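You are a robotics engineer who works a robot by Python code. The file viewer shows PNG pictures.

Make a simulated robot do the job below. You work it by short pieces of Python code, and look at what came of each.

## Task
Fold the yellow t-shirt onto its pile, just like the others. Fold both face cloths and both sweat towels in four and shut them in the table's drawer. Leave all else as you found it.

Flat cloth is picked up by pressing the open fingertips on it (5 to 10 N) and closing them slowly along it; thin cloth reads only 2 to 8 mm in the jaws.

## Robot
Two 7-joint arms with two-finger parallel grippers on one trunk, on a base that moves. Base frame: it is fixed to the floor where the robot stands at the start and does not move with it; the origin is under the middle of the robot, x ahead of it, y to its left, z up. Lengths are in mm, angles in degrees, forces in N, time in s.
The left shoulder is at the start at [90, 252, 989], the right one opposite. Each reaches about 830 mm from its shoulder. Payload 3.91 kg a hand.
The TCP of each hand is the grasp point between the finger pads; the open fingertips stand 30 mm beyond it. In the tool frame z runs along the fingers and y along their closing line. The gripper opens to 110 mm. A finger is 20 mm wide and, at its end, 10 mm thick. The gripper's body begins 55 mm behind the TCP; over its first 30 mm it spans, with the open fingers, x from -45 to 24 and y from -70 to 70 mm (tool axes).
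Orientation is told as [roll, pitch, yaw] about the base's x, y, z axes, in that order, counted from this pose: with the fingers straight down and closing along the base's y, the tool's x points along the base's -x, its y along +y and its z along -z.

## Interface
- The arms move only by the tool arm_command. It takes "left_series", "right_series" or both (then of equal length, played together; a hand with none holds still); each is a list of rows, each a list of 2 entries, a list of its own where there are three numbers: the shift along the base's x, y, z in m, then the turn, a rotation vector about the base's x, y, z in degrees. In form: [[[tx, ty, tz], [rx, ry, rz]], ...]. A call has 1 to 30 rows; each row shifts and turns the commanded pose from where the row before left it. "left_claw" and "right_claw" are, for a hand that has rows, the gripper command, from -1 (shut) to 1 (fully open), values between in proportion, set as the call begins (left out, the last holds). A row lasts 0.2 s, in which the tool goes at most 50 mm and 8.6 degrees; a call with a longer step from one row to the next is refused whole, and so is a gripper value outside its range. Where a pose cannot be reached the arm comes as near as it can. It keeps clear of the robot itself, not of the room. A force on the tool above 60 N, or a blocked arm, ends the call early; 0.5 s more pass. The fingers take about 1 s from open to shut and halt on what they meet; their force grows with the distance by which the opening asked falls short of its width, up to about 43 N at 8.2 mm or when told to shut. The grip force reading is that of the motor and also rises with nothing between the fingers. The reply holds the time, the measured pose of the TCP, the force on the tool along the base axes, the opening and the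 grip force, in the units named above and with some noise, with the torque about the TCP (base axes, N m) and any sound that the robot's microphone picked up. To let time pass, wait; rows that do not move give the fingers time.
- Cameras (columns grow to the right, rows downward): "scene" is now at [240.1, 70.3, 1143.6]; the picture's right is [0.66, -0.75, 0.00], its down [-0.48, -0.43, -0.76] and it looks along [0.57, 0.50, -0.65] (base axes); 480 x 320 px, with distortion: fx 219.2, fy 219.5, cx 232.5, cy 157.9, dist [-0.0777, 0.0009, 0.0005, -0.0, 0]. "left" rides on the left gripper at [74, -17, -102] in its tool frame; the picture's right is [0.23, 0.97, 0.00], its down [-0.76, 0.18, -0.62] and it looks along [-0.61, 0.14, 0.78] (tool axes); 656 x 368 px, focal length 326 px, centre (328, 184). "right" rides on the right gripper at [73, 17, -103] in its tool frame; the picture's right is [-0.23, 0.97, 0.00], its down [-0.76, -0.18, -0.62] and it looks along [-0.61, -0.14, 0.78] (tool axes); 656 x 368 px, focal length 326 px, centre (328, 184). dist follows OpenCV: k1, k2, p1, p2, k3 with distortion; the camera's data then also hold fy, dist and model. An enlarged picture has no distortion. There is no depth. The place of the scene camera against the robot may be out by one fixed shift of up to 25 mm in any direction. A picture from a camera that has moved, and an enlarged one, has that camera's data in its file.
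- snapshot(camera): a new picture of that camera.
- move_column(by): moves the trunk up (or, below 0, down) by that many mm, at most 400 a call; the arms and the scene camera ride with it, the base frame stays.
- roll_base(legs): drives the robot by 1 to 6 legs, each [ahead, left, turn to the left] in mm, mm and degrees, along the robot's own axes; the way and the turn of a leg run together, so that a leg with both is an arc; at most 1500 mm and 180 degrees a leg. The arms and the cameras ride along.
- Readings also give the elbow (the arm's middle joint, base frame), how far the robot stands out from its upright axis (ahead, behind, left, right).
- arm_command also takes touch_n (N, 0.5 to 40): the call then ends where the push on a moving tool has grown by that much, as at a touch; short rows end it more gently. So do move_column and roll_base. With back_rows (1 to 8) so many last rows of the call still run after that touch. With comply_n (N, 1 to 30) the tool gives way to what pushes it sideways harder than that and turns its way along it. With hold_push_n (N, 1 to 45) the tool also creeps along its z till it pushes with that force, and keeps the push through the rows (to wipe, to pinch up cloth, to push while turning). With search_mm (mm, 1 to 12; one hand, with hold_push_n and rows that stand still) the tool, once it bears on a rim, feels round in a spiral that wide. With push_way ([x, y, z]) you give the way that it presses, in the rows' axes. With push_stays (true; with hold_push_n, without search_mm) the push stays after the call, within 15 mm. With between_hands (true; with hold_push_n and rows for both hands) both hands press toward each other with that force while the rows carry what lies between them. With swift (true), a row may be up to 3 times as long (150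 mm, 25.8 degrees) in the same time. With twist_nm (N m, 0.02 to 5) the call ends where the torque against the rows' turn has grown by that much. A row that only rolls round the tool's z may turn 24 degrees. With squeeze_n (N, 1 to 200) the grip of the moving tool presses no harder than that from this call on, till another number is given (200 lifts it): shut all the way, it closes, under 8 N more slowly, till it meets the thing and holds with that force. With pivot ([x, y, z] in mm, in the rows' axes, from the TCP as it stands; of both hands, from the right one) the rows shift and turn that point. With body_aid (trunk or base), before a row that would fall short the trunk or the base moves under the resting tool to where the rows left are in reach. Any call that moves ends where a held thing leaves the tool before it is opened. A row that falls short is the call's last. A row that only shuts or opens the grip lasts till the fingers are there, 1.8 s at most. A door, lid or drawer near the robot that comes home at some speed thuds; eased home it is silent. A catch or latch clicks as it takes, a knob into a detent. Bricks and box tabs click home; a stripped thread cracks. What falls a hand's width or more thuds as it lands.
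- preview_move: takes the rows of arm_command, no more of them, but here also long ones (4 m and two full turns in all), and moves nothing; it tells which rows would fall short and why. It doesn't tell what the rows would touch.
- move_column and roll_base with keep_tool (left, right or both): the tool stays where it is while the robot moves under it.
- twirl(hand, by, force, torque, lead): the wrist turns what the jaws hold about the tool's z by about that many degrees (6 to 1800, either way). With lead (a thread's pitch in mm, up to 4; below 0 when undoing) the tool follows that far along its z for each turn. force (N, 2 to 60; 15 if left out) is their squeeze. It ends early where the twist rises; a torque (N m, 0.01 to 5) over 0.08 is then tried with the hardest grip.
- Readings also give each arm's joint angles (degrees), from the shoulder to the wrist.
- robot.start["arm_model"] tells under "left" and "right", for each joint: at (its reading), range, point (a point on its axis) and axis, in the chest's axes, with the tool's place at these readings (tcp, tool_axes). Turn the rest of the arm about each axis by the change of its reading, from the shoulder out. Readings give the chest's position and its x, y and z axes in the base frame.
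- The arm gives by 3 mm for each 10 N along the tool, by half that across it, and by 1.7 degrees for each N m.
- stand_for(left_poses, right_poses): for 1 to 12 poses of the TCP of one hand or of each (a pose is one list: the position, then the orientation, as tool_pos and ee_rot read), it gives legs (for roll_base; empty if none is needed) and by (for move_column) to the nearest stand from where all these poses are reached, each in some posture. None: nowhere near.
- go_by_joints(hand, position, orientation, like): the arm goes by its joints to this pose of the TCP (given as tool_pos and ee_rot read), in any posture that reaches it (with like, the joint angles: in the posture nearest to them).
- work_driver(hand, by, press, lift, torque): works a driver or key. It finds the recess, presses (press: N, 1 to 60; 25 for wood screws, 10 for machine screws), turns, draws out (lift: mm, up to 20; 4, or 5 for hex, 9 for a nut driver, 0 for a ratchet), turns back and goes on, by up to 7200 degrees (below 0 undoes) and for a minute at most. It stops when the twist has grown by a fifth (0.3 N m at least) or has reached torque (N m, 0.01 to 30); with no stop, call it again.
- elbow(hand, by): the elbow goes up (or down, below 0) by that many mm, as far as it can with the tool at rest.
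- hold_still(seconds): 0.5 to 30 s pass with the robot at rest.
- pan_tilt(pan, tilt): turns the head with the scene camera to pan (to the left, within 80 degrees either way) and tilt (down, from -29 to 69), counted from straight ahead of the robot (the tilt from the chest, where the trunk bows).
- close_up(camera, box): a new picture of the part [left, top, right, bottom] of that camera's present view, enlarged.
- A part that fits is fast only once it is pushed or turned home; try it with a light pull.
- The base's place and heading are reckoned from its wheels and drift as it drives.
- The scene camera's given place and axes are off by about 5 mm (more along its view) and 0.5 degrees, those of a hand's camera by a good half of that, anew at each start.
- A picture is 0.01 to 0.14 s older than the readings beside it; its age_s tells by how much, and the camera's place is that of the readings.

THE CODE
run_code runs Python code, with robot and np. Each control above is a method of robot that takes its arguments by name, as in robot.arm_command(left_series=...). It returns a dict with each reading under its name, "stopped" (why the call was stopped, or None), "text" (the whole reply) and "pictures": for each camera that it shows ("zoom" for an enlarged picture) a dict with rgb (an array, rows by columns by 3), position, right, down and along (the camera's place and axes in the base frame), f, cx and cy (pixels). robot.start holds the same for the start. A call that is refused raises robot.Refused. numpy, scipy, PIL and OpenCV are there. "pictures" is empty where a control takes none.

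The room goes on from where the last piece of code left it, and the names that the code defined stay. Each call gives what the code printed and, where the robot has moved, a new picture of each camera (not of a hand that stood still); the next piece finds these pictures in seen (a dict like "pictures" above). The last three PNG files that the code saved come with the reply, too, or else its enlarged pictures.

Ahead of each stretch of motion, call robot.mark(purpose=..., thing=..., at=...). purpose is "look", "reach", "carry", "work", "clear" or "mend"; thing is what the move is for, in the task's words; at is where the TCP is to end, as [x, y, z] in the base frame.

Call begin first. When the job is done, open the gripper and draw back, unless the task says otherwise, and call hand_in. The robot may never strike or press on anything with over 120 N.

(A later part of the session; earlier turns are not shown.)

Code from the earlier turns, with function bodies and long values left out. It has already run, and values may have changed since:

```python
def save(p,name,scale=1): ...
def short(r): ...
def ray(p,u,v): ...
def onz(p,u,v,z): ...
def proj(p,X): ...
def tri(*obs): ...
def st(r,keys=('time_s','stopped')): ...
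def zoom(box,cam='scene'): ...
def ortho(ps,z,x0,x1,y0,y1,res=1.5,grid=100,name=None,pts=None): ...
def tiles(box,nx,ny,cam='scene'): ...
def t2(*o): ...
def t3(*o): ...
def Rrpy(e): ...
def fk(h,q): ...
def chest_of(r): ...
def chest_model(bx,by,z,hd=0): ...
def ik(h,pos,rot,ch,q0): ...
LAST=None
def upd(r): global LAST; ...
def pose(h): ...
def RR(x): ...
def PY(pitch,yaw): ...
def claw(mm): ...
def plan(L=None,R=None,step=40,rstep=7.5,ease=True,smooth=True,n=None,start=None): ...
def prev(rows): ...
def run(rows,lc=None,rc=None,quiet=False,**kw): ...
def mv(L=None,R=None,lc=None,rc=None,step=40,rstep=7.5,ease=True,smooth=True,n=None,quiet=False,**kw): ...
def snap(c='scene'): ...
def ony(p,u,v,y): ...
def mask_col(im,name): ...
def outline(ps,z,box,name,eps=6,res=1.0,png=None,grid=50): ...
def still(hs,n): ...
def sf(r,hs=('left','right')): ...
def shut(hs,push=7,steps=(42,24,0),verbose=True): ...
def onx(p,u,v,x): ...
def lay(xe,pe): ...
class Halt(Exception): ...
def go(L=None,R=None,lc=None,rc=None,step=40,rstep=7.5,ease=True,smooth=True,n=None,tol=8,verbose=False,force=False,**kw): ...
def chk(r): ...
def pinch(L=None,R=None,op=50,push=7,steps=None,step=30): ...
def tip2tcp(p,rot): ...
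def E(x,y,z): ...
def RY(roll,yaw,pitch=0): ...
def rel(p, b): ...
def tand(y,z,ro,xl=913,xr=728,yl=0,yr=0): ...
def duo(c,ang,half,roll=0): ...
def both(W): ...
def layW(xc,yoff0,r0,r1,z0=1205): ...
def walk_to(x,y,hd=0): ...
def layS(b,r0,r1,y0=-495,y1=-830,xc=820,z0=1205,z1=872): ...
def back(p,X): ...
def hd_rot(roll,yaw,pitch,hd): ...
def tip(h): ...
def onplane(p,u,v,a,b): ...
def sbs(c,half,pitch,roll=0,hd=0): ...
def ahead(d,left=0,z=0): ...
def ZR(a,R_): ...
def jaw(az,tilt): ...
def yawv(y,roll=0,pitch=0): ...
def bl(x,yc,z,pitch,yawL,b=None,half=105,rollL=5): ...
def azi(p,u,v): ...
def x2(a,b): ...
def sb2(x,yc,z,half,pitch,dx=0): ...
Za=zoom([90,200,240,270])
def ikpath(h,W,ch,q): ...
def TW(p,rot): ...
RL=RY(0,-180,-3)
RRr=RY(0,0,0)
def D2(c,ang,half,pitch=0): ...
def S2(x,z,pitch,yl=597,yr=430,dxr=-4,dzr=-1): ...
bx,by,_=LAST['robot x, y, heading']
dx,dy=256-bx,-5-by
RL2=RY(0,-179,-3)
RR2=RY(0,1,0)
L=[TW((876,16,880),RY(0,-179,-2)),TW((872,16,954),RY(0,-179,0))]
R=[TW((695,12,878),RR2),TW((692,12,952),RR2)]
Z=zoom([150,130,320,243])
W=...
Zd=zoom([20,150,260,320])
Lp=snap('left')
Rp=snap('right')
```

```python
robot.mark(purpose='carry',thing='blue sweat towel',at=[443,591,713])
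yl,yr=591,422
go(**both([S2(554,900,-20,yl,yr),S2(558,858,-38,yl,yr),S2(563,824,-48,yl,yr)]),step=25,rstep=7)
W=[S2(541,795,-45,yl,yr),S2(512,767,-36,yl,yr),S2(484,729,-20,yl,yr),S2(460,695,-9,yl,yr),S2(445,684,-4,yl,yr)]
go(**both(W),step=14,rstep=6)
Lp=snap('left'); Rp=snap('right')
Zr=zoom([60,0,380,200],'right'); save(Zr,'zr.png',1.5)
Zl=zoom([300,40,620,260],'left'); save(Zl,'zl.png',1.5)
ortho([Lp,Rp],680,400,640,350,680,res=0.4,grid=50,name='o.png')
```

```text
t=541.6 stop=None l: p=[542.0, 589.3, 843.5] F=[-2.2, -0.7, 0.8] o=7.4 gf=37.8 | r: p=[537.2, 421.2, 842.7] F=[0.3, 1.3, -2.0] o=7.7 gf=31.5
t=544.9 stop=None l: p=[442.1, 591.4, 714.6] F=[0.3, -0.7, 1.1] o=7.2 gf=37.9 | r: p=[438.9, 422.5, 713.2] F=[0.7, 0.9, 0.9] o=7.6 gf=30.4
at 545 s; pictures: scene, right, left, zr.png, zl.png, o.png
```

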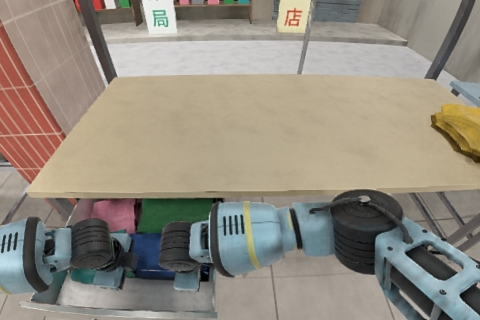

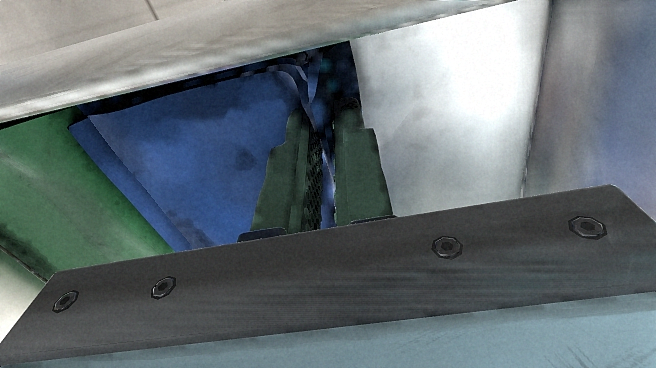

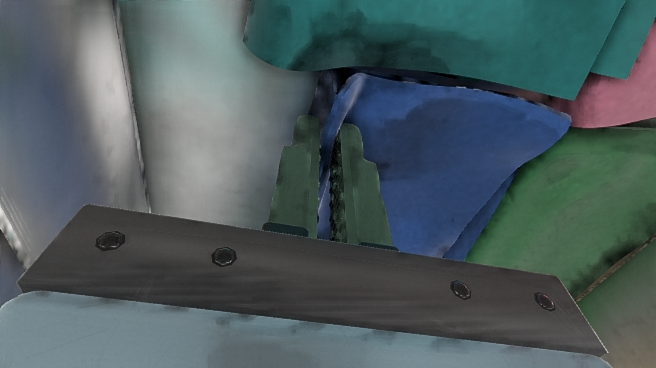

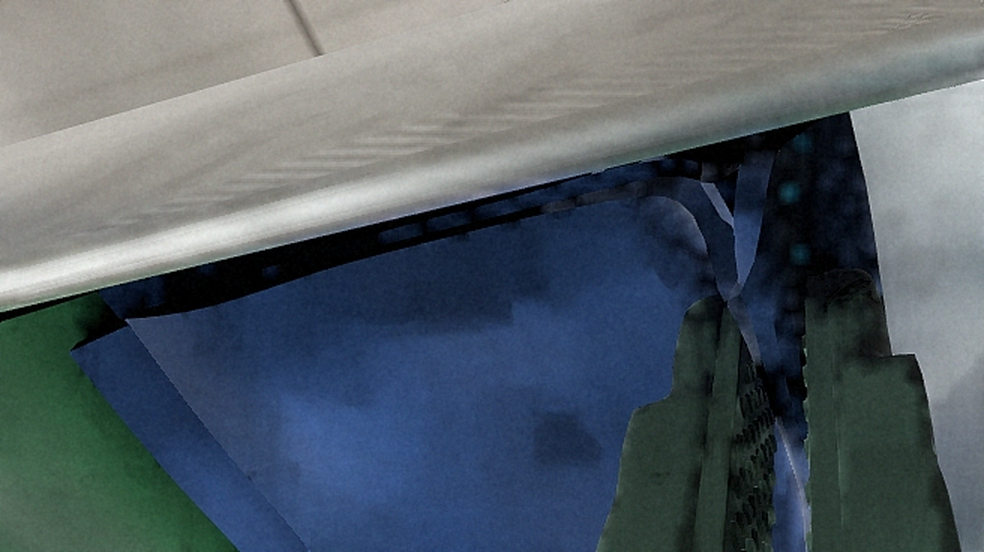

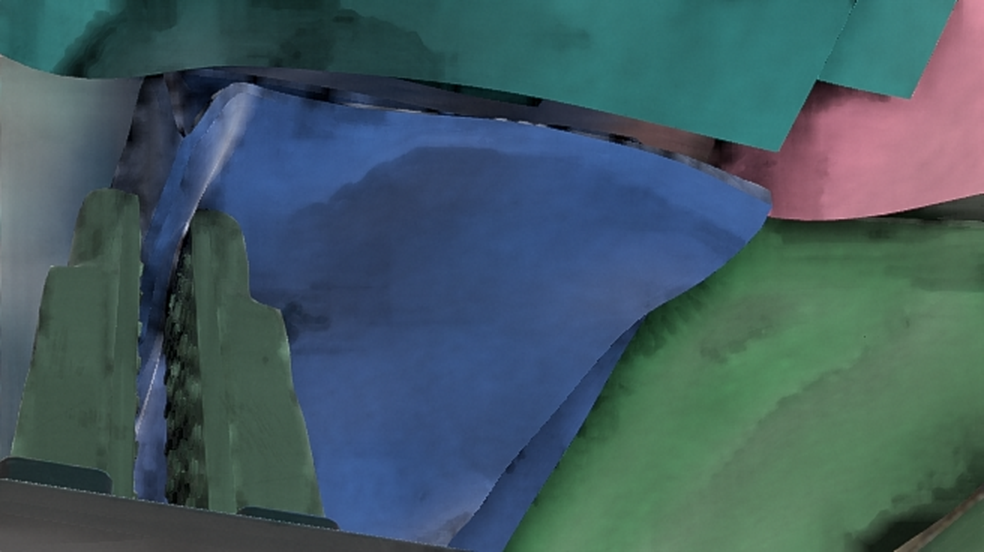

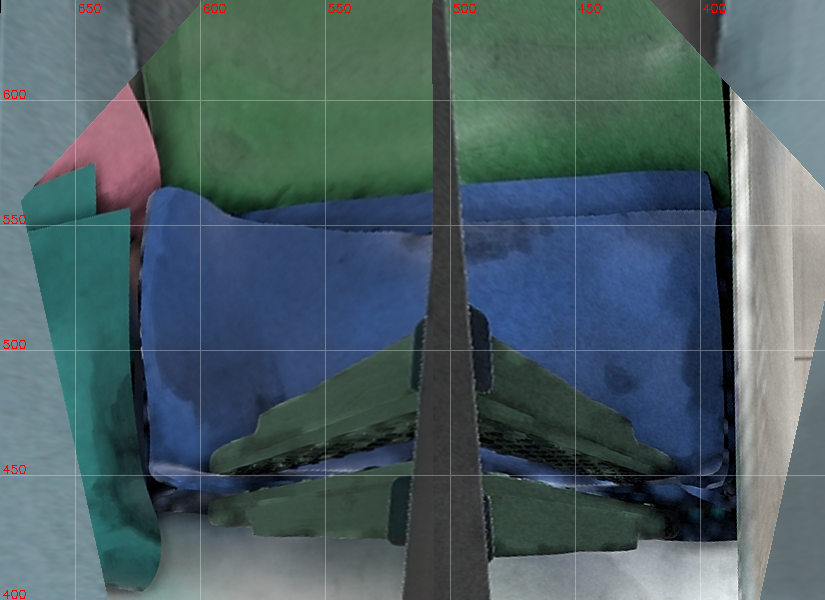

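```python
robot.mark(purpose='clear',thing='blue sweat towel',at=[443,591,830])
go(**both([S2(445,692,-4,yl,yr)]),lc=32,rc=32,n=4)
chk(robot.move_column(by=106))
L=[TW((380,612,806),RY(0,-90,-4)),TW((305,632,798),RY(0,-90,-10)),TW((280,640,765),RY(0,-90,-20)),TW((290,625,742),RY(0,-90,-42)),TW((305,600,740),RY(0,-90,-55))]
R=[((435,380,850),RY(0,85,-3)),((430,290,875),RY(0,75,0)),((420,190,900),RY(0,62,0)),((410,100,915),RY(0,52,0)),((405,50,920),RY(0,45,0))]
ikpath('left',L,chest_of(LAST),LAST['left_joint angles'])
print(prev(plan(L,R,40)))
```

```text
t=546.0 stop=None l: p=[442.9, 591.2, 721.3] F=[-0.3, -0.5, 0.0] o=32.2 gf=0.0 | r: p=[439.1, 421.0, 720.4] F=[0.3, -0.1, -0.5] o=31.7 gf=0.0
t=547.9 stop=None
left: p=[442.6, 591.2, 826.5] rot=[3.8, 0.2, -90.3] F=[-0.3, -0.4, 0.8] open=32.2 gf=0.1 j=[51.0, 49.7, -71.3, 103.7, 54.0, -76.9, -37.6] el=[227.0, 810.9, 1089.9]
right: p=[438.0, 421.6, 824.7] rot=[-3.5, 0.0, 90.0] F=[0.7, 0.2, 0.2] open=31.7 gf=0.1 j=[60.8, -5.8, -84.5, 68.6, 48.8, -83.8, -15.3] el=[322.1, 134.9, 1060.9]
base=[51.4, 321.3, 0.0] chest=[39.1, 323.1, 1259.5] cx=[0.9903, 0.0011, -0.1391] trav=[-510.0, 4.0] out=[440.0, 280.0, 560.0, 310.0] head=[-0.1, 45.0]
stops so far: 2, the hardest at 77 N
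   [378. 612. 836.] (array([ 46.,  60., -72., 117.,  51., -75., -32.]), 0.0, array([ 185.,  848., 1111.]))
   [300. 632. 828.] (array([ 36.,  71., -76., 130.,  35., -66., -21.]), 0.0, array([ 129.,  879., 1138.]))
   [270. 640. 793.] (array([ 25.,  72., -79., 130.,   9., -58.,  -8.]), 0.0, array([ 103.,  882., 1133.]))
   [270. 625. 764.] (array([ 13.,  65., -80., 122., -33., -59.,  14.]), 0.0, array([  79.,  864., 1090.]))
   [280. 600. 757.] (array([ 10.,  57., -81., 115., -52., -64.,  22.]), 0.0, array([  71.,  840., 1053.]))
13 rows: every row is in reach
every row is in reach
at 548 s; pictures: scene, right, left
```

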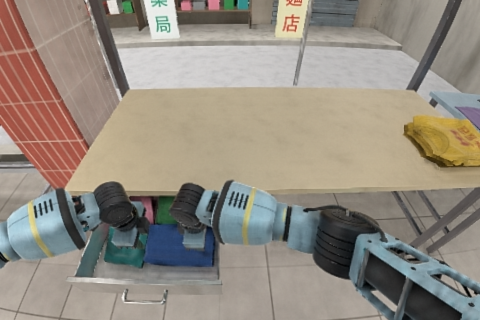

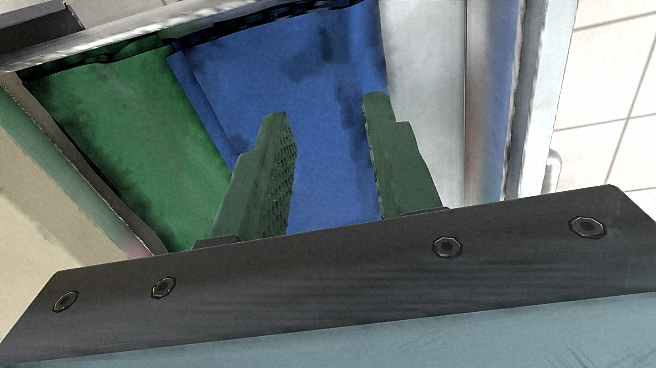

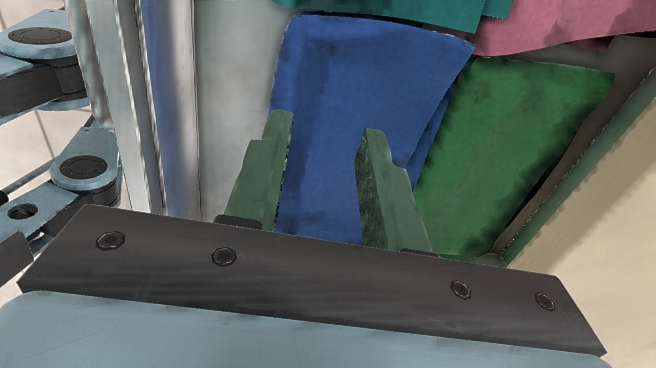

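```python
robot.mark(purpose='reach',thing='drawer',at=[280,600,757])
go(L=L,R=R,lc=13,step=40)
Zd=zoom([65,185,235,298]); save(Zd,'z.png',2)
ortho([Zd],680,340,720,340,820,res=0.55,grid=50,name='od.png')
Zs=zoom([385,90,480,185]); save(Zs,'zs.png',2)
```

```text
t=550.9 stop=None l: p=[281.0, 599.7, 757.9] F=[-2.3, 0.1, 1.3] o=13.1 gf=0.1 | r: p=[405.7, 49.9, 922.1] F=[0.2, 0.3, -0.4] o=31.7 gf=0.0
at 551 s; pictures: scene, right, left, z.png, od.png, zs.png
```

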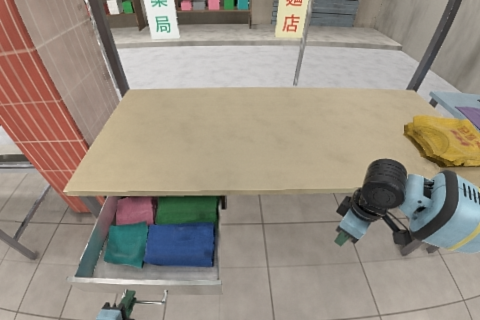

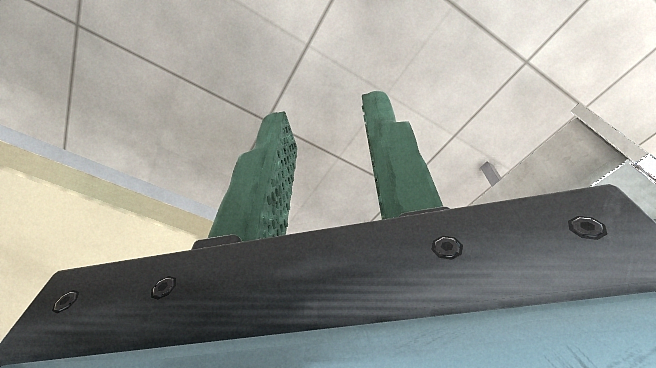

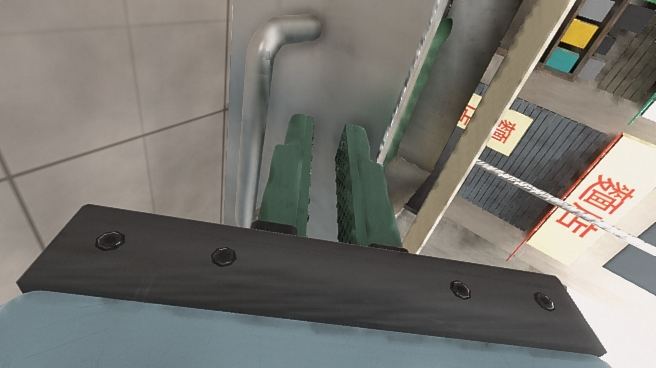

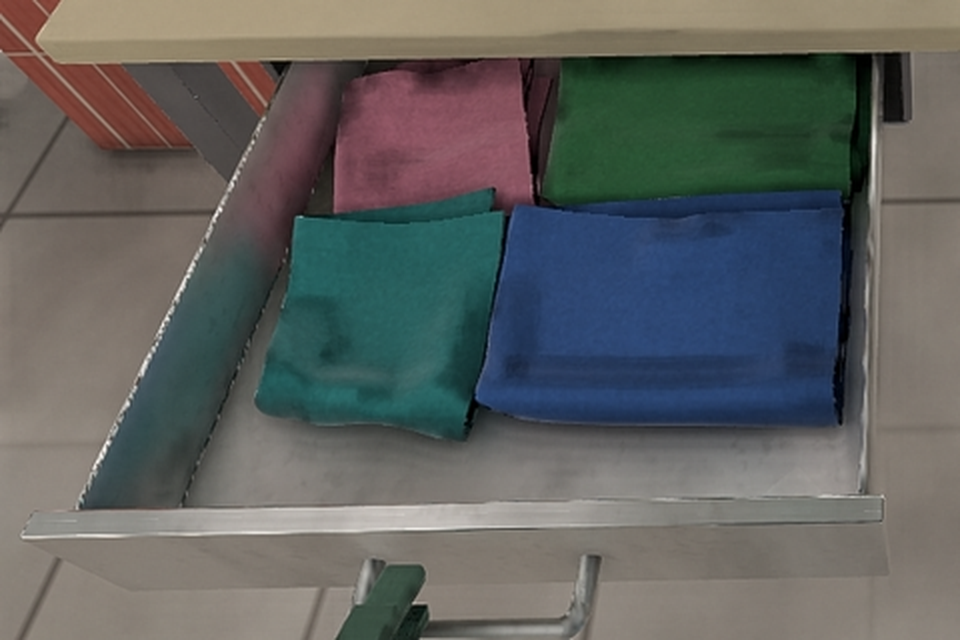

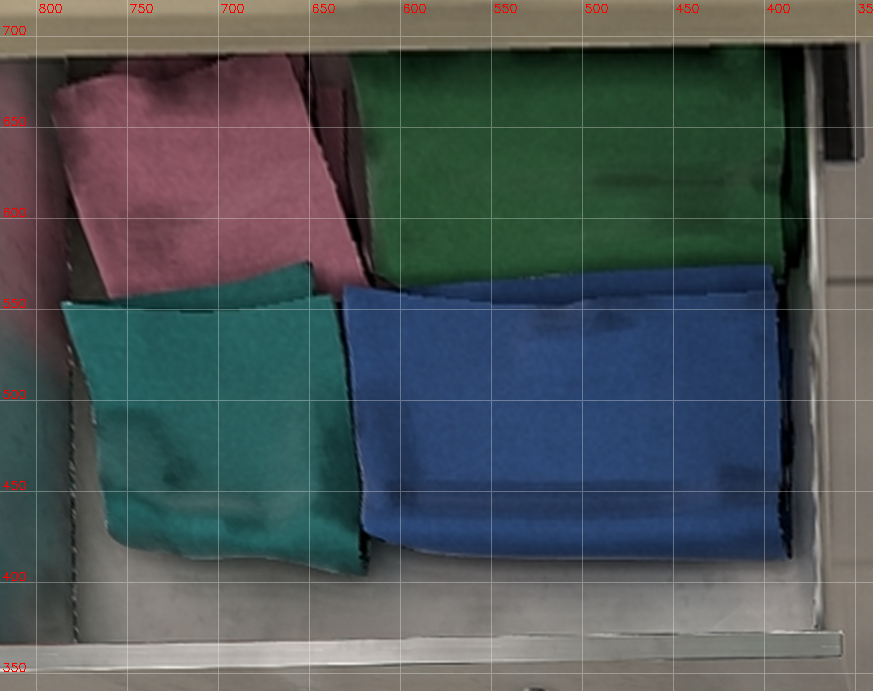

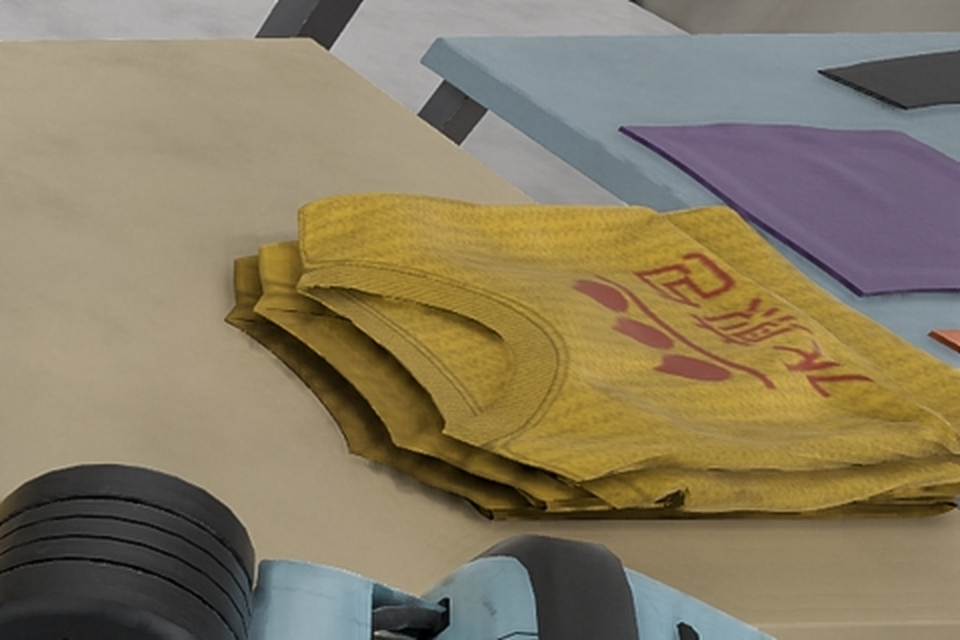

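```python
robot.mark(purpose='work',thing='drawer',at=[593,603,753])
steps=[6,6,5,5,7,10,14,17,19,20,20,20,20,19,18,17,15,13,11,9,7,5,4]
rows=[[[s/1000,s*0.012/1000,(-0.0015 if i<3 else 0)],[0,0,0]] for i,s in enumerate(steps)]
print(sum(steps), robot.preview_move(left_series=rows+[[[0.04,0,0],[0,0,0]]])['text'][:200])
r=upd(robot.arm_command(left_series=rows)); print(r['stopped']); sf(r,['left'])
if not r['stopped']:
    r=upd(robot.arm_command(left_series=[[[0.003,0,0],[0,0,0]]]*15,touch_n=8)); print(r['stopped']); print(r['text'])
Zd=zoom([55,170,245,240]); save(Zd,'z.png',2)
```

```text
287 every row is in reach
None
t=555.8 stop=None l: p=[567.2, 603.9, 754.2] F=[-4.9, 1.0, 3.4] o=13.1 gf=0.2
stopped in row 10 (left hand): the force on the tool changed by as much as was asked; the commanded pose now lies on the row's line, as far along as the tool got
time_s: 558.3
left_tool_pos: [589.2, 603.4, 755.1]
left_ee_rot: [55.2, -0.3, -89.9]
left_contact_force: [-4.9, 0.5, 2.9]
left_wrist_torque: [-0.03, -0.07, 0.02]
left_opening: 13.1
left_gripper_force: 0.0
left_joint angles: [41.6, 37.7, -72.6, 75.2, -18.5, -34.9, 1.7]
left_elbow: [221.1, 755.9, 1026.8]
right_tool_pos: [405.4, 49.6, 922.3]
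right_ee_rot: [-0.3, -0.3, 45.1]
right_contact_force: [0.1, 0.2, -0.5]
right_wrist_torque: [-0.03, 0.04, -0.02]
right_opening: 31.7
right_gripper_force: 0.0
right_joint angles: [51.7, 56.5, -61.3, 119.5, 63.3, -91.2, 11.3]
right_elbow: [211.9, -192.0, 1118.0]
left joints allow a turn about the tool's z of: [230.0, -210.0]
trunk travel left (down, up): [-510.0, 4.0]
robot x, y, heading: [51.6, 321.3, 0.0]
stands out: [570.0, 280.0, 510.0, 590.0]
chest position: [38.8, 322.8, 1259.3]
chest axes: [[0.9902, 0.0009, -0.1395], [-0.0009, 1.0, 0.0001], [0.1395, 0.0, 0.9902]]
head pan, tilt: [-0.1, 45.0]
heard: thud
stops so far: 2, the hardest at 77 N
stopped in row 10 (left hand): the force on the tool changed by as much as was asked; the commanded pose now lies on the row's line, as far along as the tool got
at 558 s; pictures: scene, left, z.png
```

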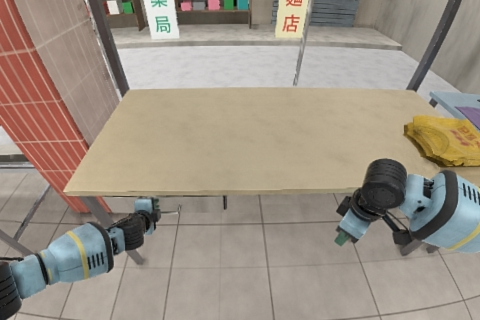

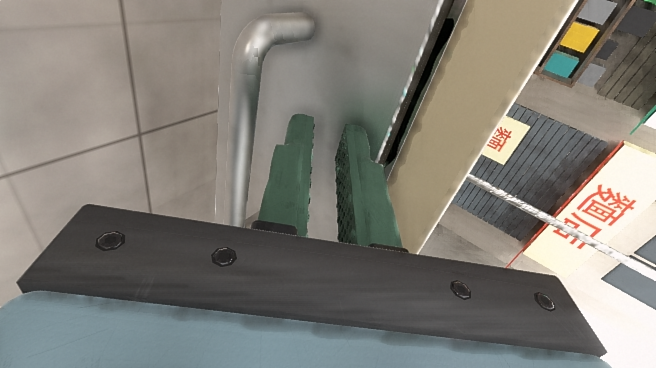

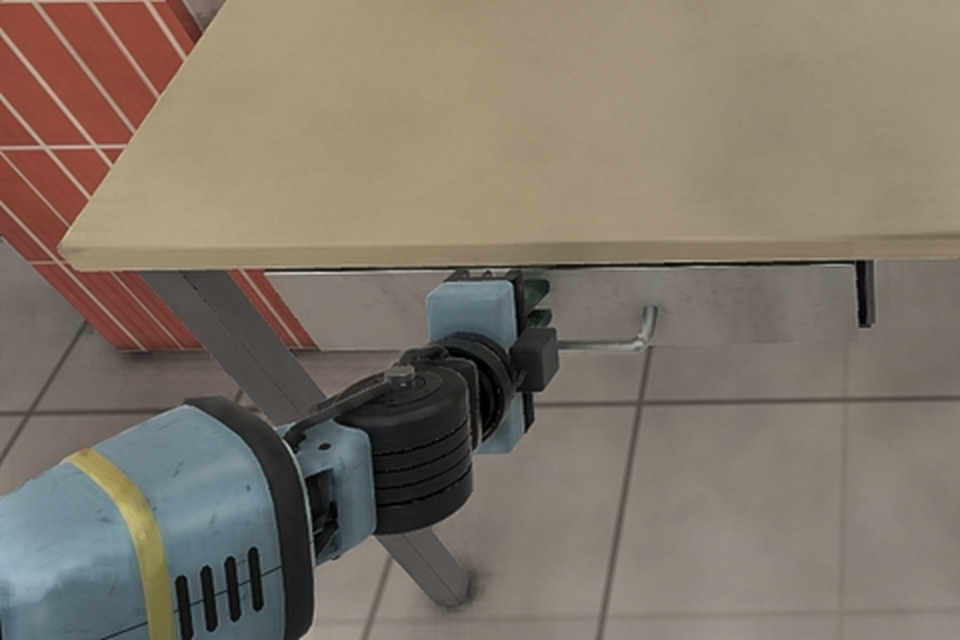

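```python
robot.mark(purpose='clear',thing='drawer',at=[405,620,900])
go(L=[((555,604,770),RY(0,-90,-52))],step=25)
p,_=pose('right')
go(L=[((470,612,830),RY(0,-80,-28)),((410,620,900),RY(0,-65,-5))],R=[((402,45,922),None),((400,40,922),None)],lc=90,rc=90,step=40)
Zd=zoom([55,170,245,240]); save(Zd,'z.png',2)
Zh=zoom([130,185,235,225]); save(Zh,'zh.png',2)
Lp=snap('left'); save(Lp,'l.png',1.5)
```

```text
t=559.2 stop=None l: p=[555.6, 604.0, 768.4] F=[-2.4, 0.3, 1.2] o=13.1 gf=0.0 | r: p=[405.8, 49.9, 922.0] F=[0.7, 0.0, -0.3] o=31.7 gf=0.0
t=562.2 stop=None l: p=[410.3, 619.8, 899.8] F=[-0.3, -0.1, 0.2] o=90.4 gf=0.1 | r: p=[400.1, 39.8, 921.8] F=[0.2, -0.1, -0.1] o=90.2 gf=0.0
at 562 s; pictures: scene, right, left, z.png, zh.png, l.png
```

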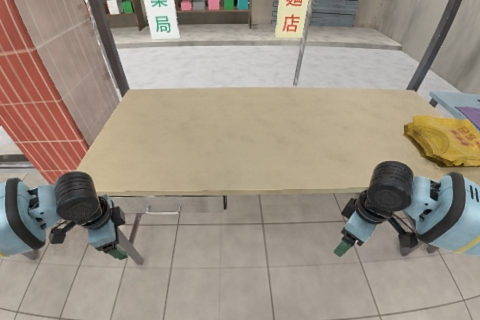

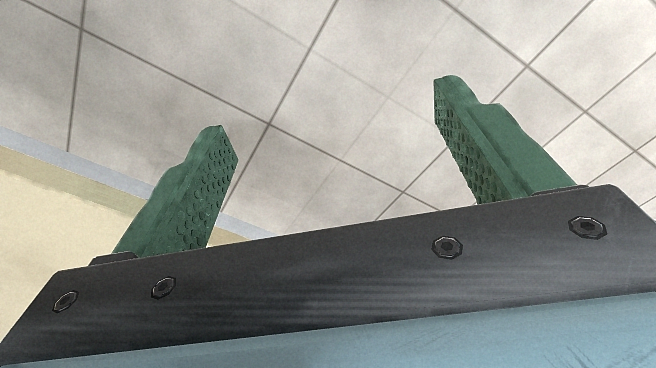

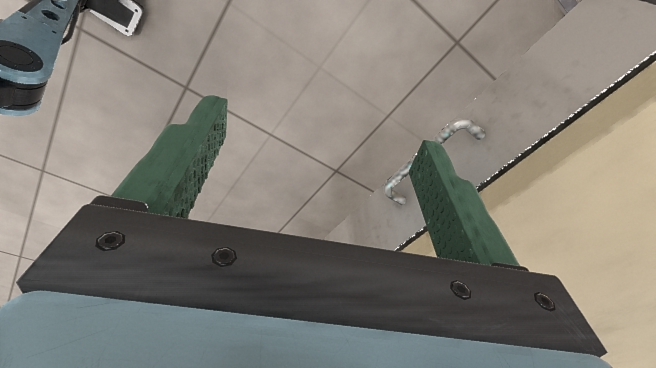

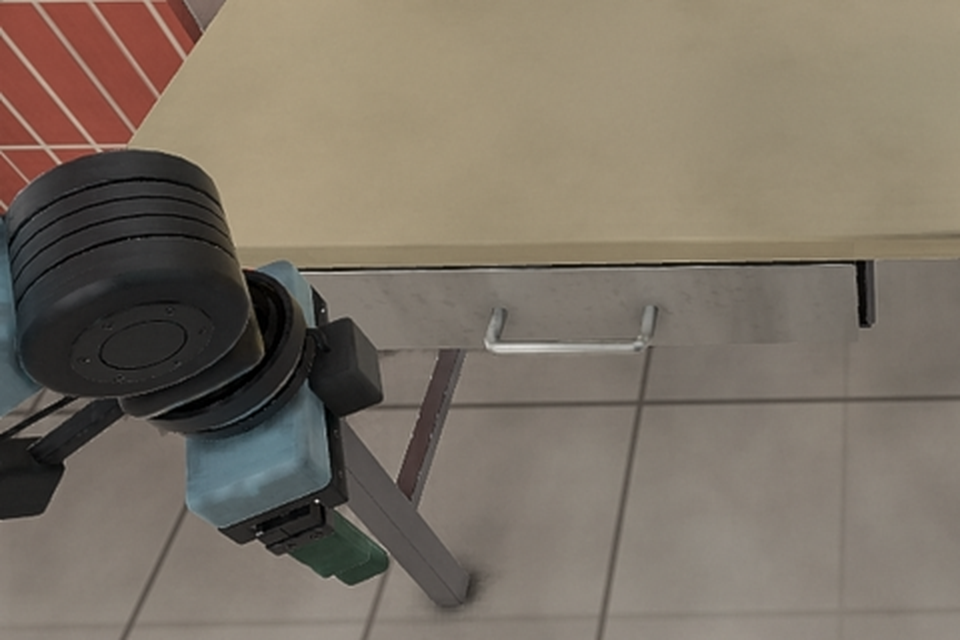

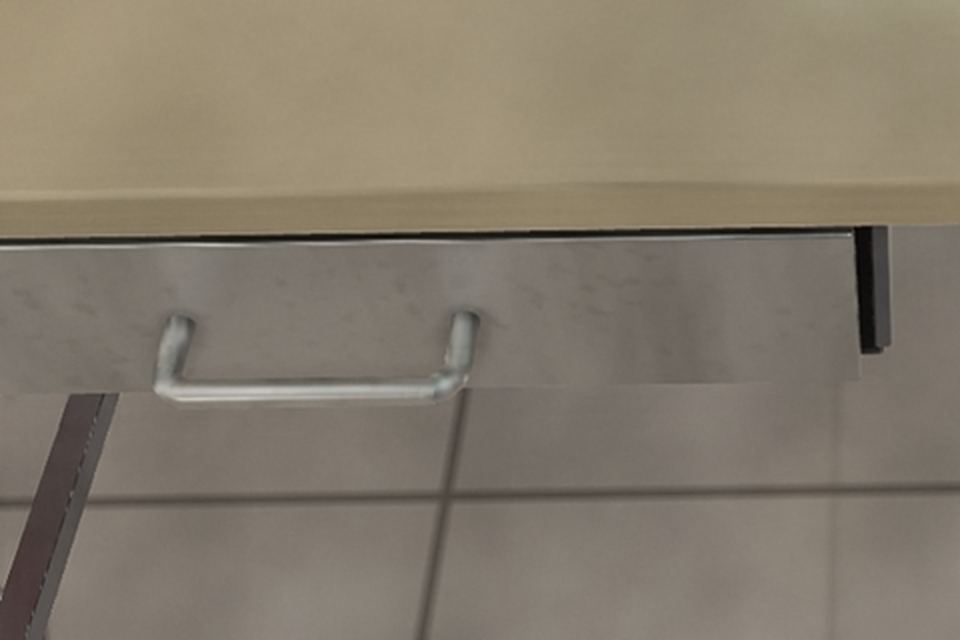

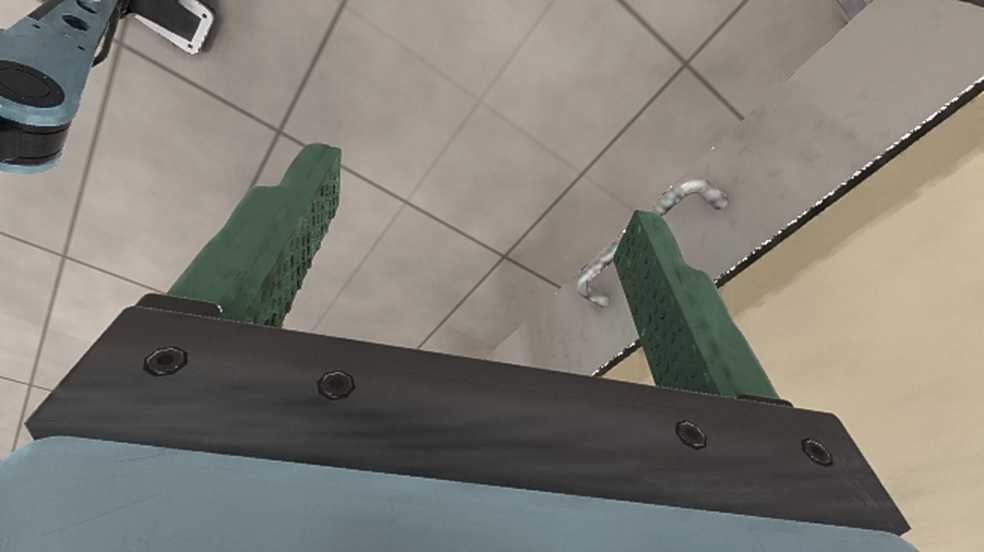

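```python
print('now bend',t3((Zh,448,386,2),(Lp,583,286,1.5)),'root',t3((Zh,466,317,2),(Lp,603,301,1.5)))
for nm,P,root,run_ in (('before',Za,(491,290),(862,305)),('after',Zh,(466,317),(872,351))):
    a=onz(P,root[0]/2,root[1]/2,714); b=onz(P,run_[0]/2,run_[1]/2,700); print(nm,a.round(1),b.round(1),(a-b).round(1))
```

```text
now bend (array([596.4, 525.3, 709.3]), [0.7, 0.7]) root (array([626.7, 522.5, 709.1]), [1.9, 1.9])
before [626.4 521.3 714. ] [625.  349.8 700. ] [  1.5 171.5  14. ]
after [625.6 521.9 714. ] [617.9 351.  700. ] [  7.7 170.9  14. ]
at 562 s; pictures: none, as the robot has not moved
```

Request:
hand_in()

```text
Handed in.
```

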